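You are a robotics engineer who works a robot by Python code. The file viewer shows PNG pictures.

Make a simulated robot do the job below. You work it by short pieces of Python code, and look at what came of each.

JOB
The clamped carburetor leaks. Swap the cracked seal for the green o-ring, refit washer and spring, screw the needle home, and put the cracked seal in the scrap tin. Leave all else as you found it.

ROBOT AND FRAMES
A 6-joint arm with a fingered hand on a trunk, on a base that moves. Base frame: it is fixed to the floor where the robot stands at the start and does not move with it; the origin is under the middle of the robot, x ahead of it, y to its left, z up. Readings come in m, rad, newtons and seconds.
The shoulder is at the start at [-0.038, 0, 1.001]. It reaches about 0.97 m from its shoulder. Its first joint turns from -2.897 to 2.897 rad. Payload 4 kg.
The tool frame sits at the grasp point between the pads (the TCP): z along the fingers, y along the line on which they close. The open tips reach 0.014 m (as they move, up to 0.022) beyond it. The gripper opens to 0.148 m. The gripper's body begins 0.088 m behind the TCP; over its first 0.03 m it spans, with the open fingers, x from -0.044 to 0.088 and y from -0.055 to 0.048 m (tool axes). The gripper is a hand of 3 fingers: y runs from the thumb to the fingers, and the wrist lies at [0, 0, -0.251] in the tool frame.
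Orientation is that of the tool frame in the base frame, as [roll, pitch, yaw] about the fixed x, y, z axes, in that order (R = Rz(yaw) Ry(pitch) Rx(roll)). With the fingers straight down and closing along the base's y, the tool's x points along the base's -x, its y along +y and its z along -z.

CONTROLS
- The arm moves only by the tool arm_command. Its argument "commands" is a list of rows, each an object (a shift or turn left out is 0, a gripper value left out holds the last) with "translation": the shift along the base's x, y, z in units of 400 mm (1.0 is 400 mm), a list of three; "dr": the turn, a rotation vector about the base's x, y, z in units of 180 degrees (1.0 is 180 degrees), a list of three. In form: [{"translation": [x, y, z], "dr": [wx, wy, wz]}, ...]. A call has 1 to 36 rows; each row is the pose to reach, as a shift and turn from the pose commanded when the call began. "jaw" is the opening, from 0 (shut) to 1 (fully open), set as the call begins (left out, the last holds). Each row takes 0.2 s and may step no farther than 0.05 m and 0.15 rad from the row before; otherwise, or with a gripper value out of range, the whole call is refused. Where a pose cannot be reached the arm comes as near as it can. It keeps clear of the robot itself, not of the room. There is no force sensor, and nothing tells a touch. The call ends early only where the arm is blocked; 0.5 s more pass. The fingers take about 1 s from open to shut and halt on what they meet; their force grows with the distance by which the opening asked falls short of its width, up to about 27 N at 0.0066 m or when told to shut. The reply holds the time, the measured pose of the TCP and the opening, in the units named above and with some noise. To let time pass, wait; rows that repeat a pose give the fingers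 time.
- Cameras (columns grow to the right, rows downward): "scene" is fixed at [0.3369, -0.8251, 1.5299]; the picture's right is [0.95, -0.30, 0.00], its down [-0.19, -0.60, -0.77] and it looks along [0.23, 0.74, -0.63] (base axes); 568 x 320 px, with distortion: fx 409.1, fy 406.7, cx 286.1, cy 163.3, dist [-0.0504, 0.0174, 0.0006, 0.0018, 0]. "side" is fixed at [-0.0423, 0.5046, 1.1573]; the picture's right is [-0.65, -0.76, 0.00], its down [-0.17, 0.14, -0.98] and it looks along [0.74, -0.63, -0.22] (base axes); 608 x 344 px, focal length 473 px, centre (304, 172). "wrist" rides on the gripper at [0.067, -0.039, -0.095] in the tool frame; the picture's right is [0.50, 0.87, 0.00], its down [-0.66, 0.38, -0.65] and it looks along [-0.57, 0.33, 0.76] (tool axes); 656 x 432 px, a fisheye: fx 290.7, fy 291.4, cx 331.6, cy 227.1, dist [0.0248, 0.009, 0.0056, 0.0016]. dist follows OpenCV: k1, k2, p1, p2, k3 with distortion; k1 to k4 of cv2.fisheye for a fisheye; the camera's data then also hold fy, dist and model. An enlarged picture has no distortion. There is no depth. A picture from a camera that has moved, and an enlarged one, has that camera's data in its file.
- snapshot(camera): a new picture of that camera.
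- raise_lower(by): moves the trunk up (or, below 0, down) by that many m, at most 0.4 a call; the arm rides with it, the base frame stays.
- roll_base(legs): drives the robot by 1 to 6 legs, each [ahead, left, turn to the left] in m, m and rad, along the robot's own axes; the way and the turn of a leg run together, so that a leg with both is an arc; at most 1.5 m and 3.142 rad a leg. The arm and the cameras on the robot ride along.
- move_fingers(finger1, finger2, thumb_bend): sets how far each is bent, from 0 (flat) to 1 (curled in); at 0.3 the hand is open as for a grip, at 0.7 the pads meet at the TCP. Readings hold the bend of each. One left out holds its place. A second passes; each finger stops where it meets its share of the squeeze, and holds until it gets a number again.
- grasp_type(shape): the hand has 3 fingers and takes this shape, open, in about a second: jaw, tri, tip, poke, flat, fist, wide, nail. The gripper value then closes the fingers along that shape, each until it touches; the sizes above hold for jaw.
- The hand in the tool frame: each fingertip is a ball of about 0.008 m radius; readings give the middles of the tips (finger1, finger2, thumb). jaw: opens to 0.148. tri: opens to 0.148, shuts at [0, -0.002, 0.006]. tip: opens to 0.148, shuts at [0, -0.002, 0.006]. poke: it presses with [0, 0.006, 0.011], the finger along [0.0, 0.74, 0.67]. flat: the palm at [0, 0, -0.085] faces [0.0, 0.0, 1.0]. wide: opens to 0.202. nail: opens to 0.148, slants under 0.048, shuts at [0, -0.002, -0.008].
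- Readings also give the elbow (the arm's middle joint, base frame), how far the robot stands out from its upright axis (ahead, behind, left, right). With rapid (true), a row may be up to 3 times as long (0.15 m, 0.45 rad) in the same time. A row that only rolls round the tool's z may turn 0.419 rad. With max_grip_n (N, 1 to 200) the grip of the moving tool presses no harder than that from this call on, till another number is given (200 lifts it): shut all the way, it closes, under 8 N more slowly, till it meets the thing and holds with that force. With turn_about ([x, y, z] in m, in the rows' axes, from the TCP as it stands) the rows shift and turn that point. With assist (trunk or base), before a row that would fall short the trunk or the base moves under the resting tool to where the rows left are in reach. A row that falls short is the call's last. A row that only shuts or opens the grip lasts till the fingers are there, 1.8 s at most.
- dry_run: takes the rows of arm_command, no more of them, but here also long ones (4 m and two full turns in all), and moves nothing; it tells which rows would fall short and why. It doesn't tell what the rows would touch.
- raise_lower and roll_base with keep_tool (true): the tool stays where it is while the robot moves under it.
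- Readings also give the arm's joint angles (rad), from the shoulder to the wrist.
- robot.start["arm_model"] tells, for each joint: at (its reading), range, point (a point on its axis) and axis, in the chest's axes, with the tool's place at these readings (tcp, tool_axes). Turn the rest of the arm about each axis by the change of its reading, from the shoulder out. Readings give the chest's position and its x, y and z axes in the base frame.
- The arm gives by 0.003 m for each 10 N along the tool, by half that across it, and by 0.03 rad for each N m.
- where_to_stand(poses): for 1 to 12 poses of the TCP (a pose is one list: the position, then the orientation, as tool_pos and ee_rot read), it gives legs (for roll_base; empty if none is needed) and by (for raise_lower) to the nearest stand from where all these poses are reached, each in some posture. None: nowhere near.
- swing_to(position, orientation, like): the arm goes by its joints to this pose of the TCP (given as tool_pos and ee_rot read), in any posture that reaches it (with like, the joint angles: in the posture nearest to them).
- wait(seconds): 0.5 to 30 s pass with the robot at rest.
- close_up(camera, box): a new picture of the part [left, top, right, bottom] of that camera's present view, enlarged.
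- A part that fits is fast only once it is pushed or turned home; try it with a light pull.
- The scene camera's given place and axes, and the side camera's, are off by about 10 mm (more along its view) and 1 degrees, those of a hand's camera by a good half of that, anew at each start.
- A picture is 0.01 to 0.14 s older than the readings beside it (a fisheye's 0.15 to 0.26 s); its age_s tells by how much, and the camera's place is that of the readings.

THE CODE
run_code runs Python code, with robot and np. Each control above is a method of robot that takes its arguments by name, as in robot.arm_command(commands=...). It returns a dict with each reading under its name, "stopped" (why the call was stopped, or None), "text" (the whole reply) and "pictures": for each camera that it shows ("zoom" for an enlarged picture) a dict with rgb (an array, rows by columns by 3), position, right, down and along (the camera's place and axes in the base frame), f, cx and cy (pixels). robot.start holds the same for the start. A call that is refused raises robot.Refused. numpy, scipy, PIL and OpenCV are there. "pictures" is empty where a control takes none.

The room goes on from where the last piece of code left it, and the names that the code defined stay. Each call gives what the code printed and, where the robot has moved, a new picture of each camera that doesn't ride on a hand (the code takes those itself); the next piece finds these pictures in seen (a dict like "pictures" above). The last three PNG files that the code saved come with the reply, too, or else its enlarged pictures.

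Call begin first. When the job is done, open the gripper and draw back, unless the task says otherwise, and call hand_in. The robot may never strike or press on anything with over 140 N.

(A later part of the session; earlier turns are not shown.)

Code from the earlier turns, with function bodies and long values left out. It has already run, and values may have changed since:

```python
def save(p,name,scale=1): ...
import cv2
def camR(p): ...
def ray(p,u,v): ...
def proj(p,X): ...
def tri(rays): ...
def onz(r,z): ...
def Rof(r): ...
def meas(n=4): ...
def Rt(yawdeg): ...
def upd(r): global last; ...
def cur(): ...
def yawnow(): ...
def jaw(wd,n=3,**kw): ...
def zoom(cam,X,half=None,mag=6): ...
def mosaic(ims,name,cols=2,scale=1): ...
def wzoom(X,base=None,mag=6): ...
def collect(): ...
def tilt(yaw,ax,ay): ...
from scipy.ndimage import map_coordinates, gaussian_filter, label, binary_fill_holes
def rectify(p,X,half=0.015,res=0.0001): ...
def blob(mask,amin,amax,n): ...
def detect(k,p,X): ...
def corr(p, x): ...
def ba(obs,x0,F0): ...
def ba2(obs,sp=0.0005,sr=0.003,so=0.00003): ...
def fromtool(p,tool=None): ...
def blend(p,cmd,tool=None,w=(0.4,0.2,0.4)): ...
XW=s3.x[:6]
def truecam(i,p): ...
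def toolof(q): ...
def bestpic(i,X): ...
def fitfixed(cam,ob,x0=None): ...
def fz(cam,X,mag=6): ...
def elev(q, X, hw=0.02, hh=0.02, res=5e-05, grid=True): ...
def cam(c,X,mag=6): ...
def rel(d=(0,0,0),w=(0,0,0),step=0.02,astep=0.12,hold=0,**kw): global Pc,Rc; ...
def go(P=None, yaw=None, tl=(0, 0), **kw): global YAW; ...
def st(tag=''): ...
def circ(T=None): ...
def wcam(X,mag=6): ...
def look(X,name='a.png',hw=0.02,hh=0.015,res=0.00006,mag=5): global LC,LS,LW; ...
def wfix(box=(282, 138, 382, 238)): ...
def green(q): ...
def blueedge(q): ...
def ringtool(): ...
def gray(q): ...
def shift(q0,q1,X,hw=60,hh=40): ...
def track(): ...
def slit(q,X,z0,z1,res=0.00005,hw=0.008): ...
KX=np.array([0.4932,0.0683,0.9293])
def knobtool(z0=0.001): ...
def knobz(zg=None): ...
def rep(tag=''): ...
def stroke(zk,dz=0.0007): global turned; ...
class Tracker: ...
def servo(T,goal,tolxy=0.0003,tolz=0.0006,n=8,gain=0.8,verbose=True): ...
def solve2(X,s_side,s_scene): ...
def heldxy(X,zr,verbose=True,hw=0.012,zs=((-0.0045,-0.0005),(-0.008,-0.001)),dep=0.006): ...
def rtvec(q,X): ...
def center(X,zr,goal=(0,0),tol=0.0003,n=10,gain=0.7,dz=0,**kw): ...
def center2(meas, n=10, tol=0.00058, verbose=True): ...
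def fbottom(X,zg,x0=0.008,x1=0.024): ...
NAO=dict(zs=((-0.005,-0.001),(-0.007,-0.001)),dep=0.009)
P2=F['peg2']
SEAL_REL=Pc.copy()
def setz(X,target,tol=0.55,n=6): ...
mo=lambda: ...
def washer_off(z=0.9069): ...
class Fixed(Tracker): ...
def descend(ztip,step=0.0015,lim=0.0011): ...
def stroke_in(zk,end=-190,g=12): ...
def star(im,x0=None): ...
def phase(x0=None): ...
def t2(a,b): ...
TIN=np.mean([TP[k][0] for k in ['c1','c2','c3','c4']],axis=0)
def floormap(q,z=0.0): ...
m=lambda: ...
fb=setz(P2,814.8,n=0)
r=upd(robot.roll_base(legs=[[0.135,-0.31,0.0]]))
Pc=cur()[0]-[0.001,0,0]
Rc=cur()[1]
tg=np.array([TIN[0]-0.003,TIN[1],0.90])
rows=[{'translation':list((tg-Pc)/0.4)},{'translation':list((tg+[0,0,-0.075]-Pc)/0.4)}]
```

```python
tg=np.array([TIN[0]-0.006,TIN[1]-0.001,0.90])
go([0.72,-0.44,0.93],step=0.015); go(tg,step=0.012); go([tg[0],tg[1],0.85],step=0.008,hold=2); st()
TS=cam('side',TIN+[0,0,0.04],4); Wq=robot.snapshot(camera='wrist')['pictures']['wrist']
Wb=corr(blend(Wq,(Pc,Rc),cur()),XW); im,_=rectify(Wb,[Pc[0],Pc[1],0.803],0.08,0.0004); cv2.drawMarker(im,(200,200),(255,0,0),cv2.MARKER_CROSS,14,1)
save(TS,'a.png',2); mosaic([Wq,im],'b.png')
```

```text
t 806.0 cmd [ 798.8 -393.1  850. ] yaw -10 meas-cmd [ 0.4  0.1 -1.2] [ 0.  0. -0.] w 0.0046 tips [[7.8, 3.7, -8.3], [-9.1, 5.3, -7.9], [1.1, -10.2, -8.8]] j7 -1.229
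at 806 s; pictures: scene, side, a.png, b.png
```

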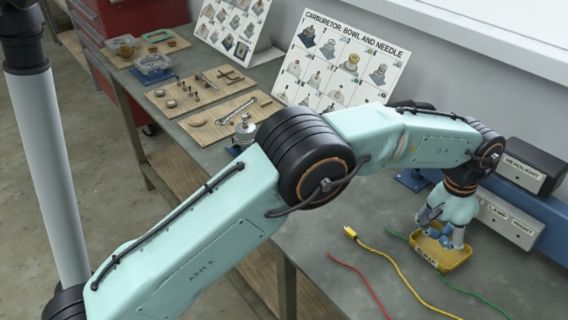

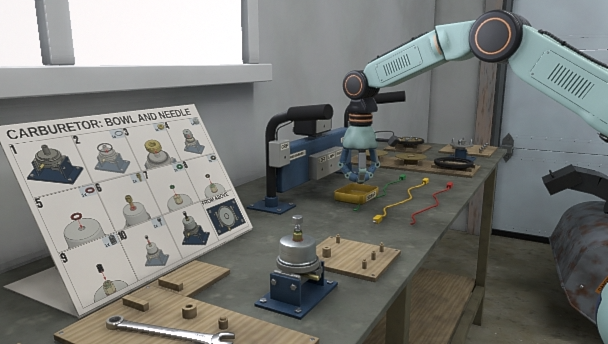

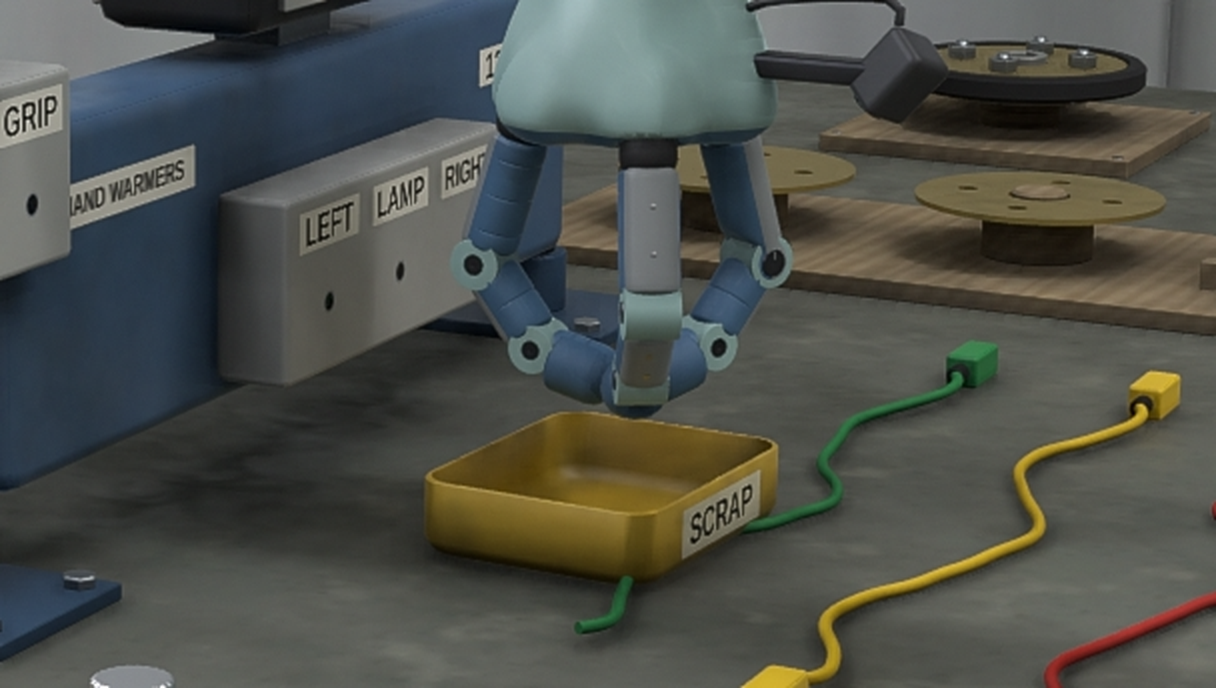

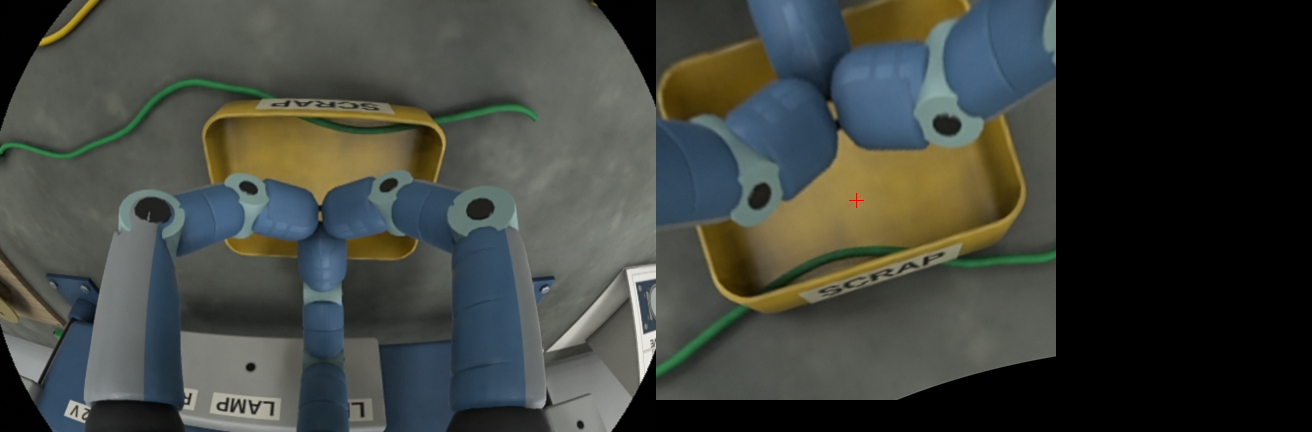

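```python
go([Pc[0]+0.002,Pc[1],0.828],step=0.004,hold=2); st()
jaw(0.02,7)
rel([0,0,0.07],step=0.008)
go([0.76,-0.41,0.92],step=0.012,hold=2); jaw(0.06,5); st()
Wz=wcam([TIN[0],TIN[1],0.805],2.5); TS=cam('side',TIN,6)
save(Wz,'a.png',1.2); save(TS,'b.png',1.5)
```

```text
t 807.7 cmd [ 800.8 -393.1  828. ] yaw -10 meas-cmd [ 1.4  0.4 -0.1] [ 0.  0. -0.] w 0.0046 tips [[7.8, 3.7, -8.3], [-9.1, 5.3, -7.9], [1.1, -10.2, -8.8]] j7 -1.229
 t 815.5 cmd [ 760. -410.  920.] yaw -10 meas-cmd [-0.8 -0.4 -0.8] [ 0.  0. -0.] w 0.0599 tips [[32.7, 19.5, -0.5], [-33.1, 19.0, -1.1], [0.5, -38.1, -1.6]] j7 -1.246
at 816 s; pictures: scene, side, a.png, b.png
```

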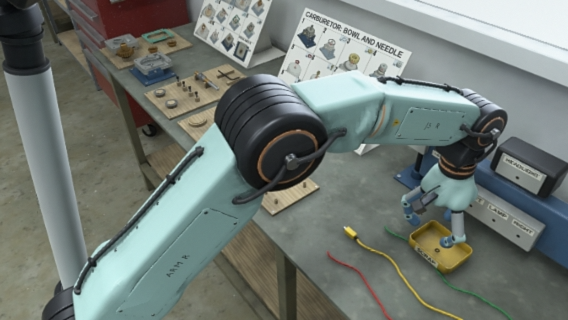

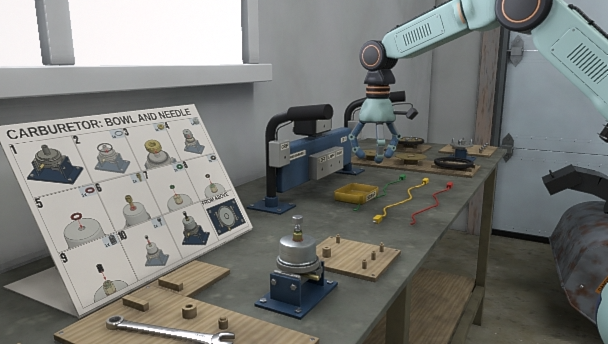

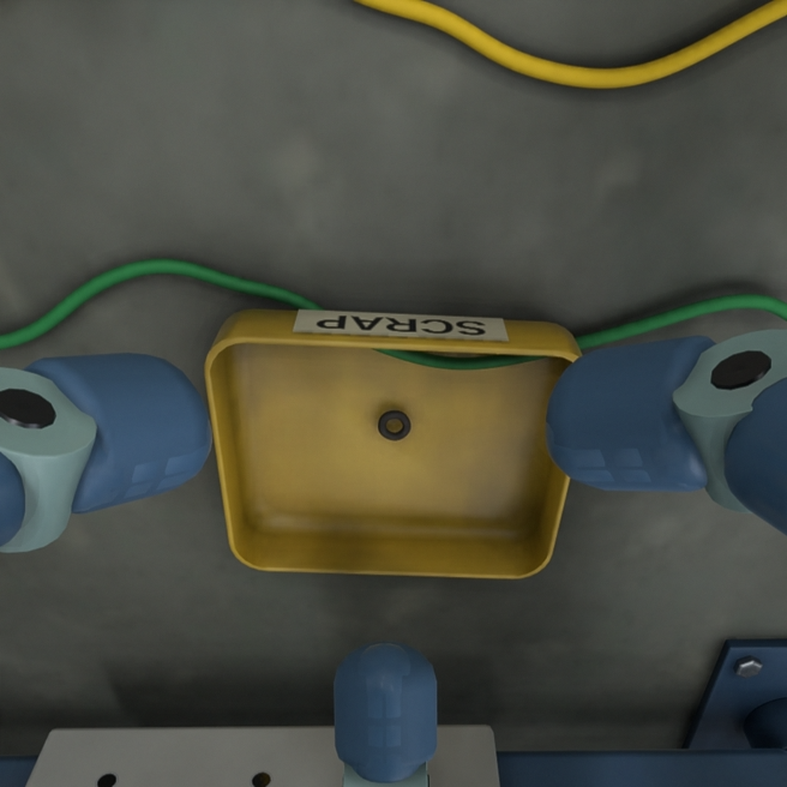

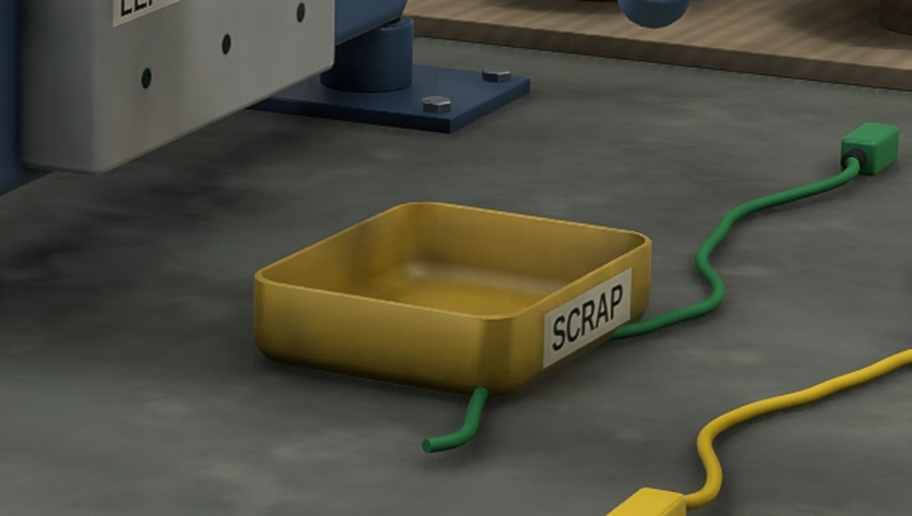

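```python
go([0.66,-0.50,0.97],step=0.015); go([0.53,-0.72,1.06],0,step=0.02)
upd(robot.grasp_type(shape='jaw')); jaw(0.148,4,max_grip_n=200)
r=upd(robot.roll_base(legs=[[-0.195,0.49,0.0]])); print(r['text'])
upd(robot.wait(seconds=3))
N={c:robot.snapshot(camera=c)['pictures'][c] for c in ['scene','side']}
D=[np.clip(np.abs(gaussian_filter(N[c]['rgb'].astype(float),(1,1,0))-gaussian_filter(robot.start['pictures'][c]['rgb'].astype(float),(1,1,0)))*5,0,255).astype(np.uint8) for c in N]
mosaic(D,'b.png')
X=KX+[0,0,-0.017]
mosaic([elev(cam('side',X),X,0.015,0.022),elev(cam('scene',X),X,0.015,0.022)],'a.png'); print(knobz(0.9293)[0])
save(cam('scene',[TIN[0],TIN[1],0.805],6),'c.png')
```

```text
t: 828.0
tool_pos: [0.3339, -0.2233, 1.0584]
ee_rot: [3.136, -0.003, -3.139]
grip_width: 0.1471
shape: jaw
bend: [0.3, 0.3, 0.3]
fingertips: [[0.0708, 0.041, 0.0065], [-0.0711, 0.0403, 0.0062], [0.0, -0.0817, 0.0061]]
joint angles: [0.646, -0.012, 0.0, 1.688, 0.124, 1.316, -2.234]
elbow: [0.0573, -0.0183, 1.3642]
trunk travel left (down, up): [-0.15, 0.167]
robot x, y, heading: [-0.0014, 0.0061, 0.014]
stands out: [0.416, 0.316, 0.361, 0.32]
chest position: [-0.0701, 0.0005, 1.0064]
chest axes: [[0.9805, 0.0101, -0.1961], [-0.0103, 0.9999, 0.0002], [0.1961, 0.0018, 0.9806]]
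929.3618649857063
at 831 s; pictures: scene, side, b.png, a.png, c.png
```

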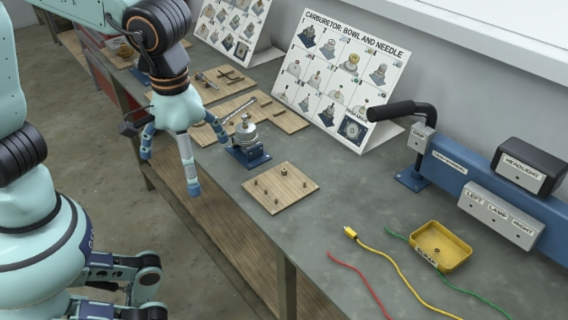

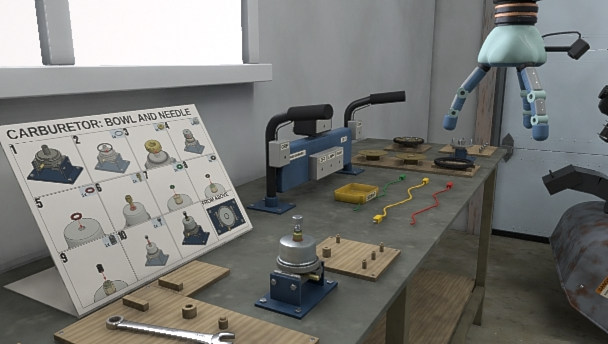

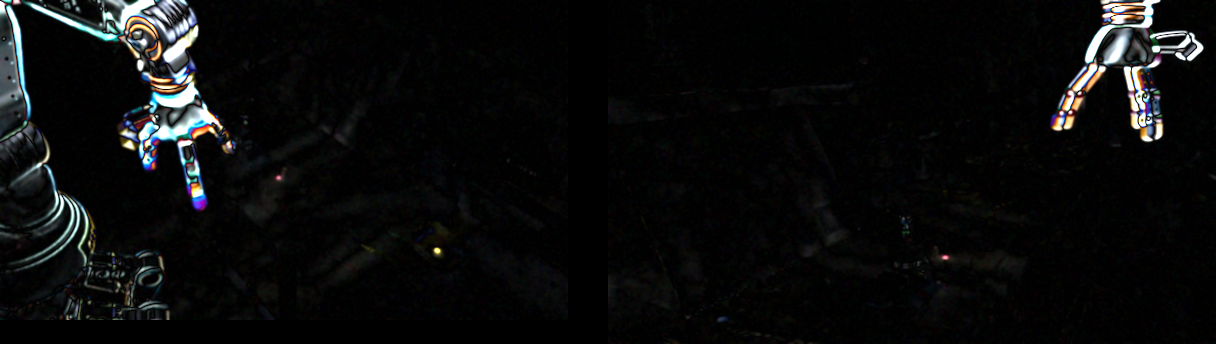

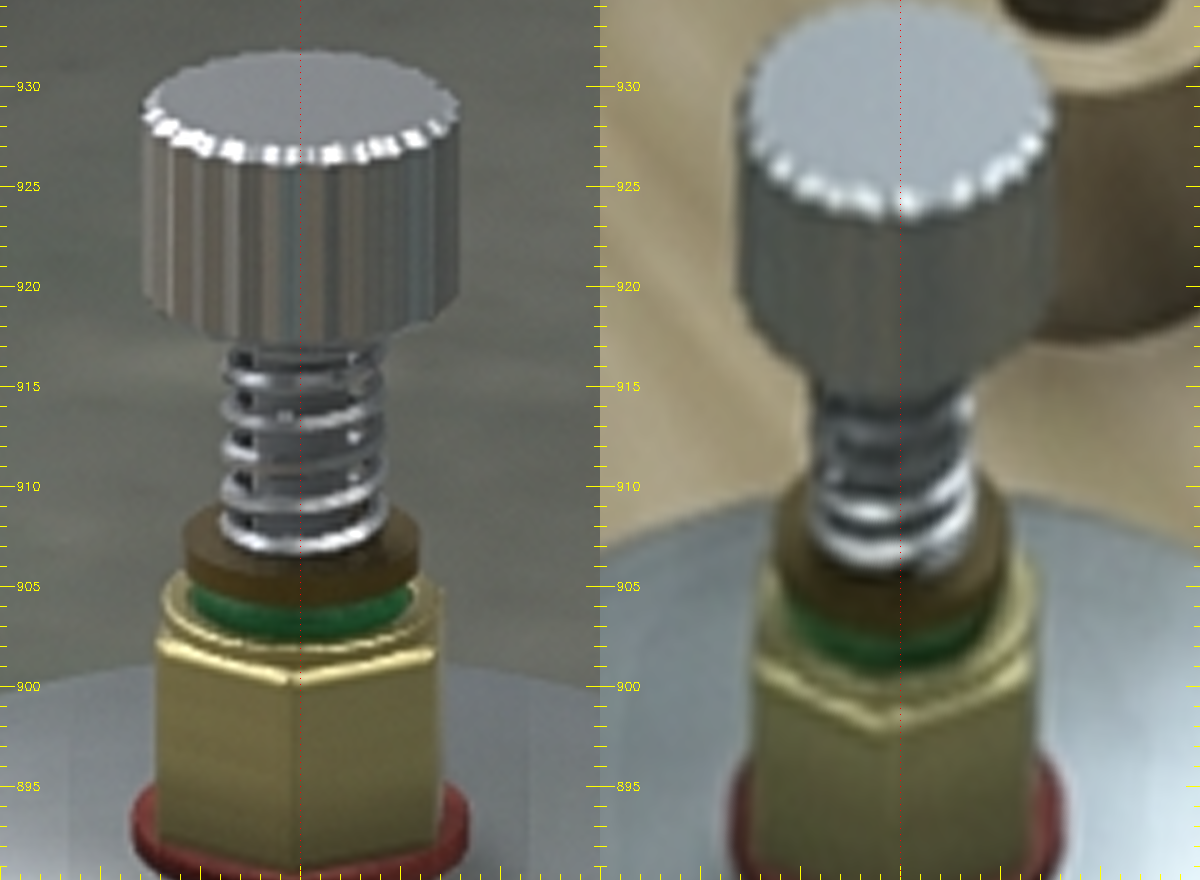

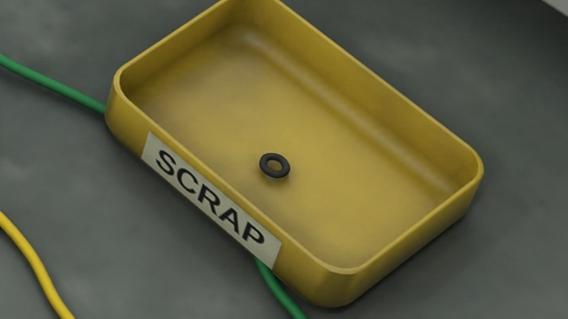

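```python
ims=[]
for i in range(6):
    q=cam('scene',[TIN[0],TIN[1],0.805],6); ims.append(cv2.resize(q['rgb'][115:215,225:325],None,fx=3,fy=3,interpolation=cv2.INTER_CUBIC)); upd(robot.wait(seconds=1.3+i))
mosaic(ims,'a.png',3)
```

```text
at 854 s; pictures: scene, side, a.png
```

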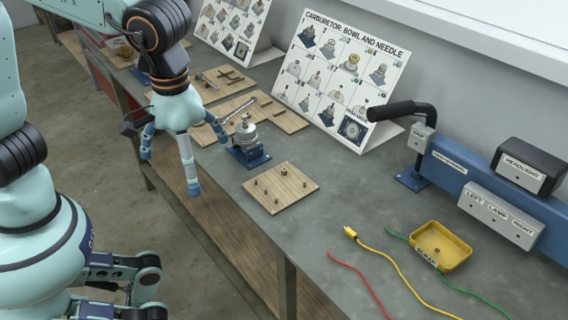

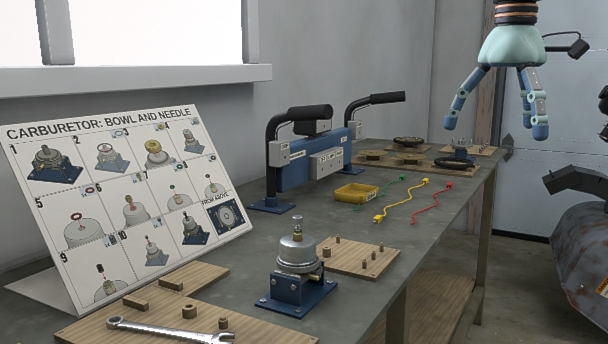

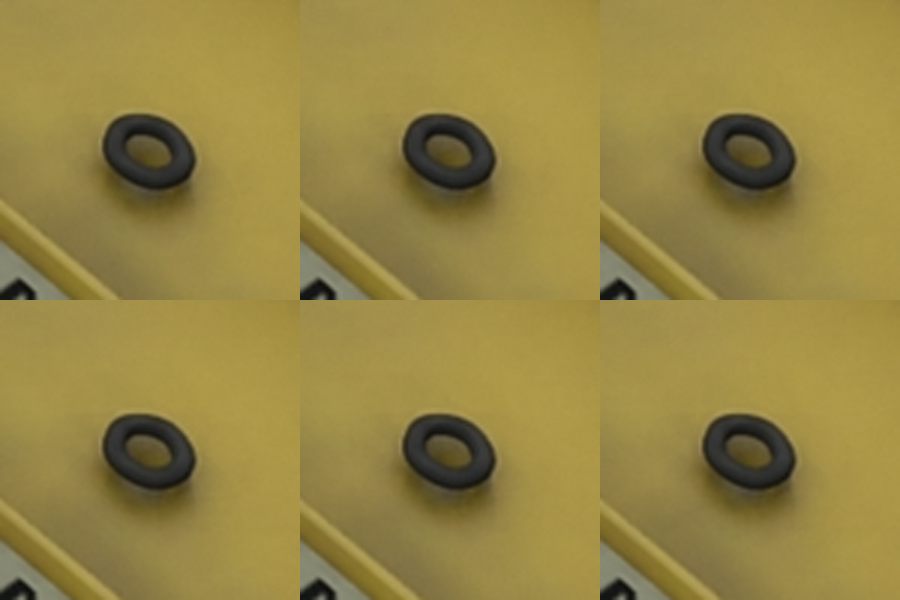

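Request:
hand_in()

```text
Handed in.
```

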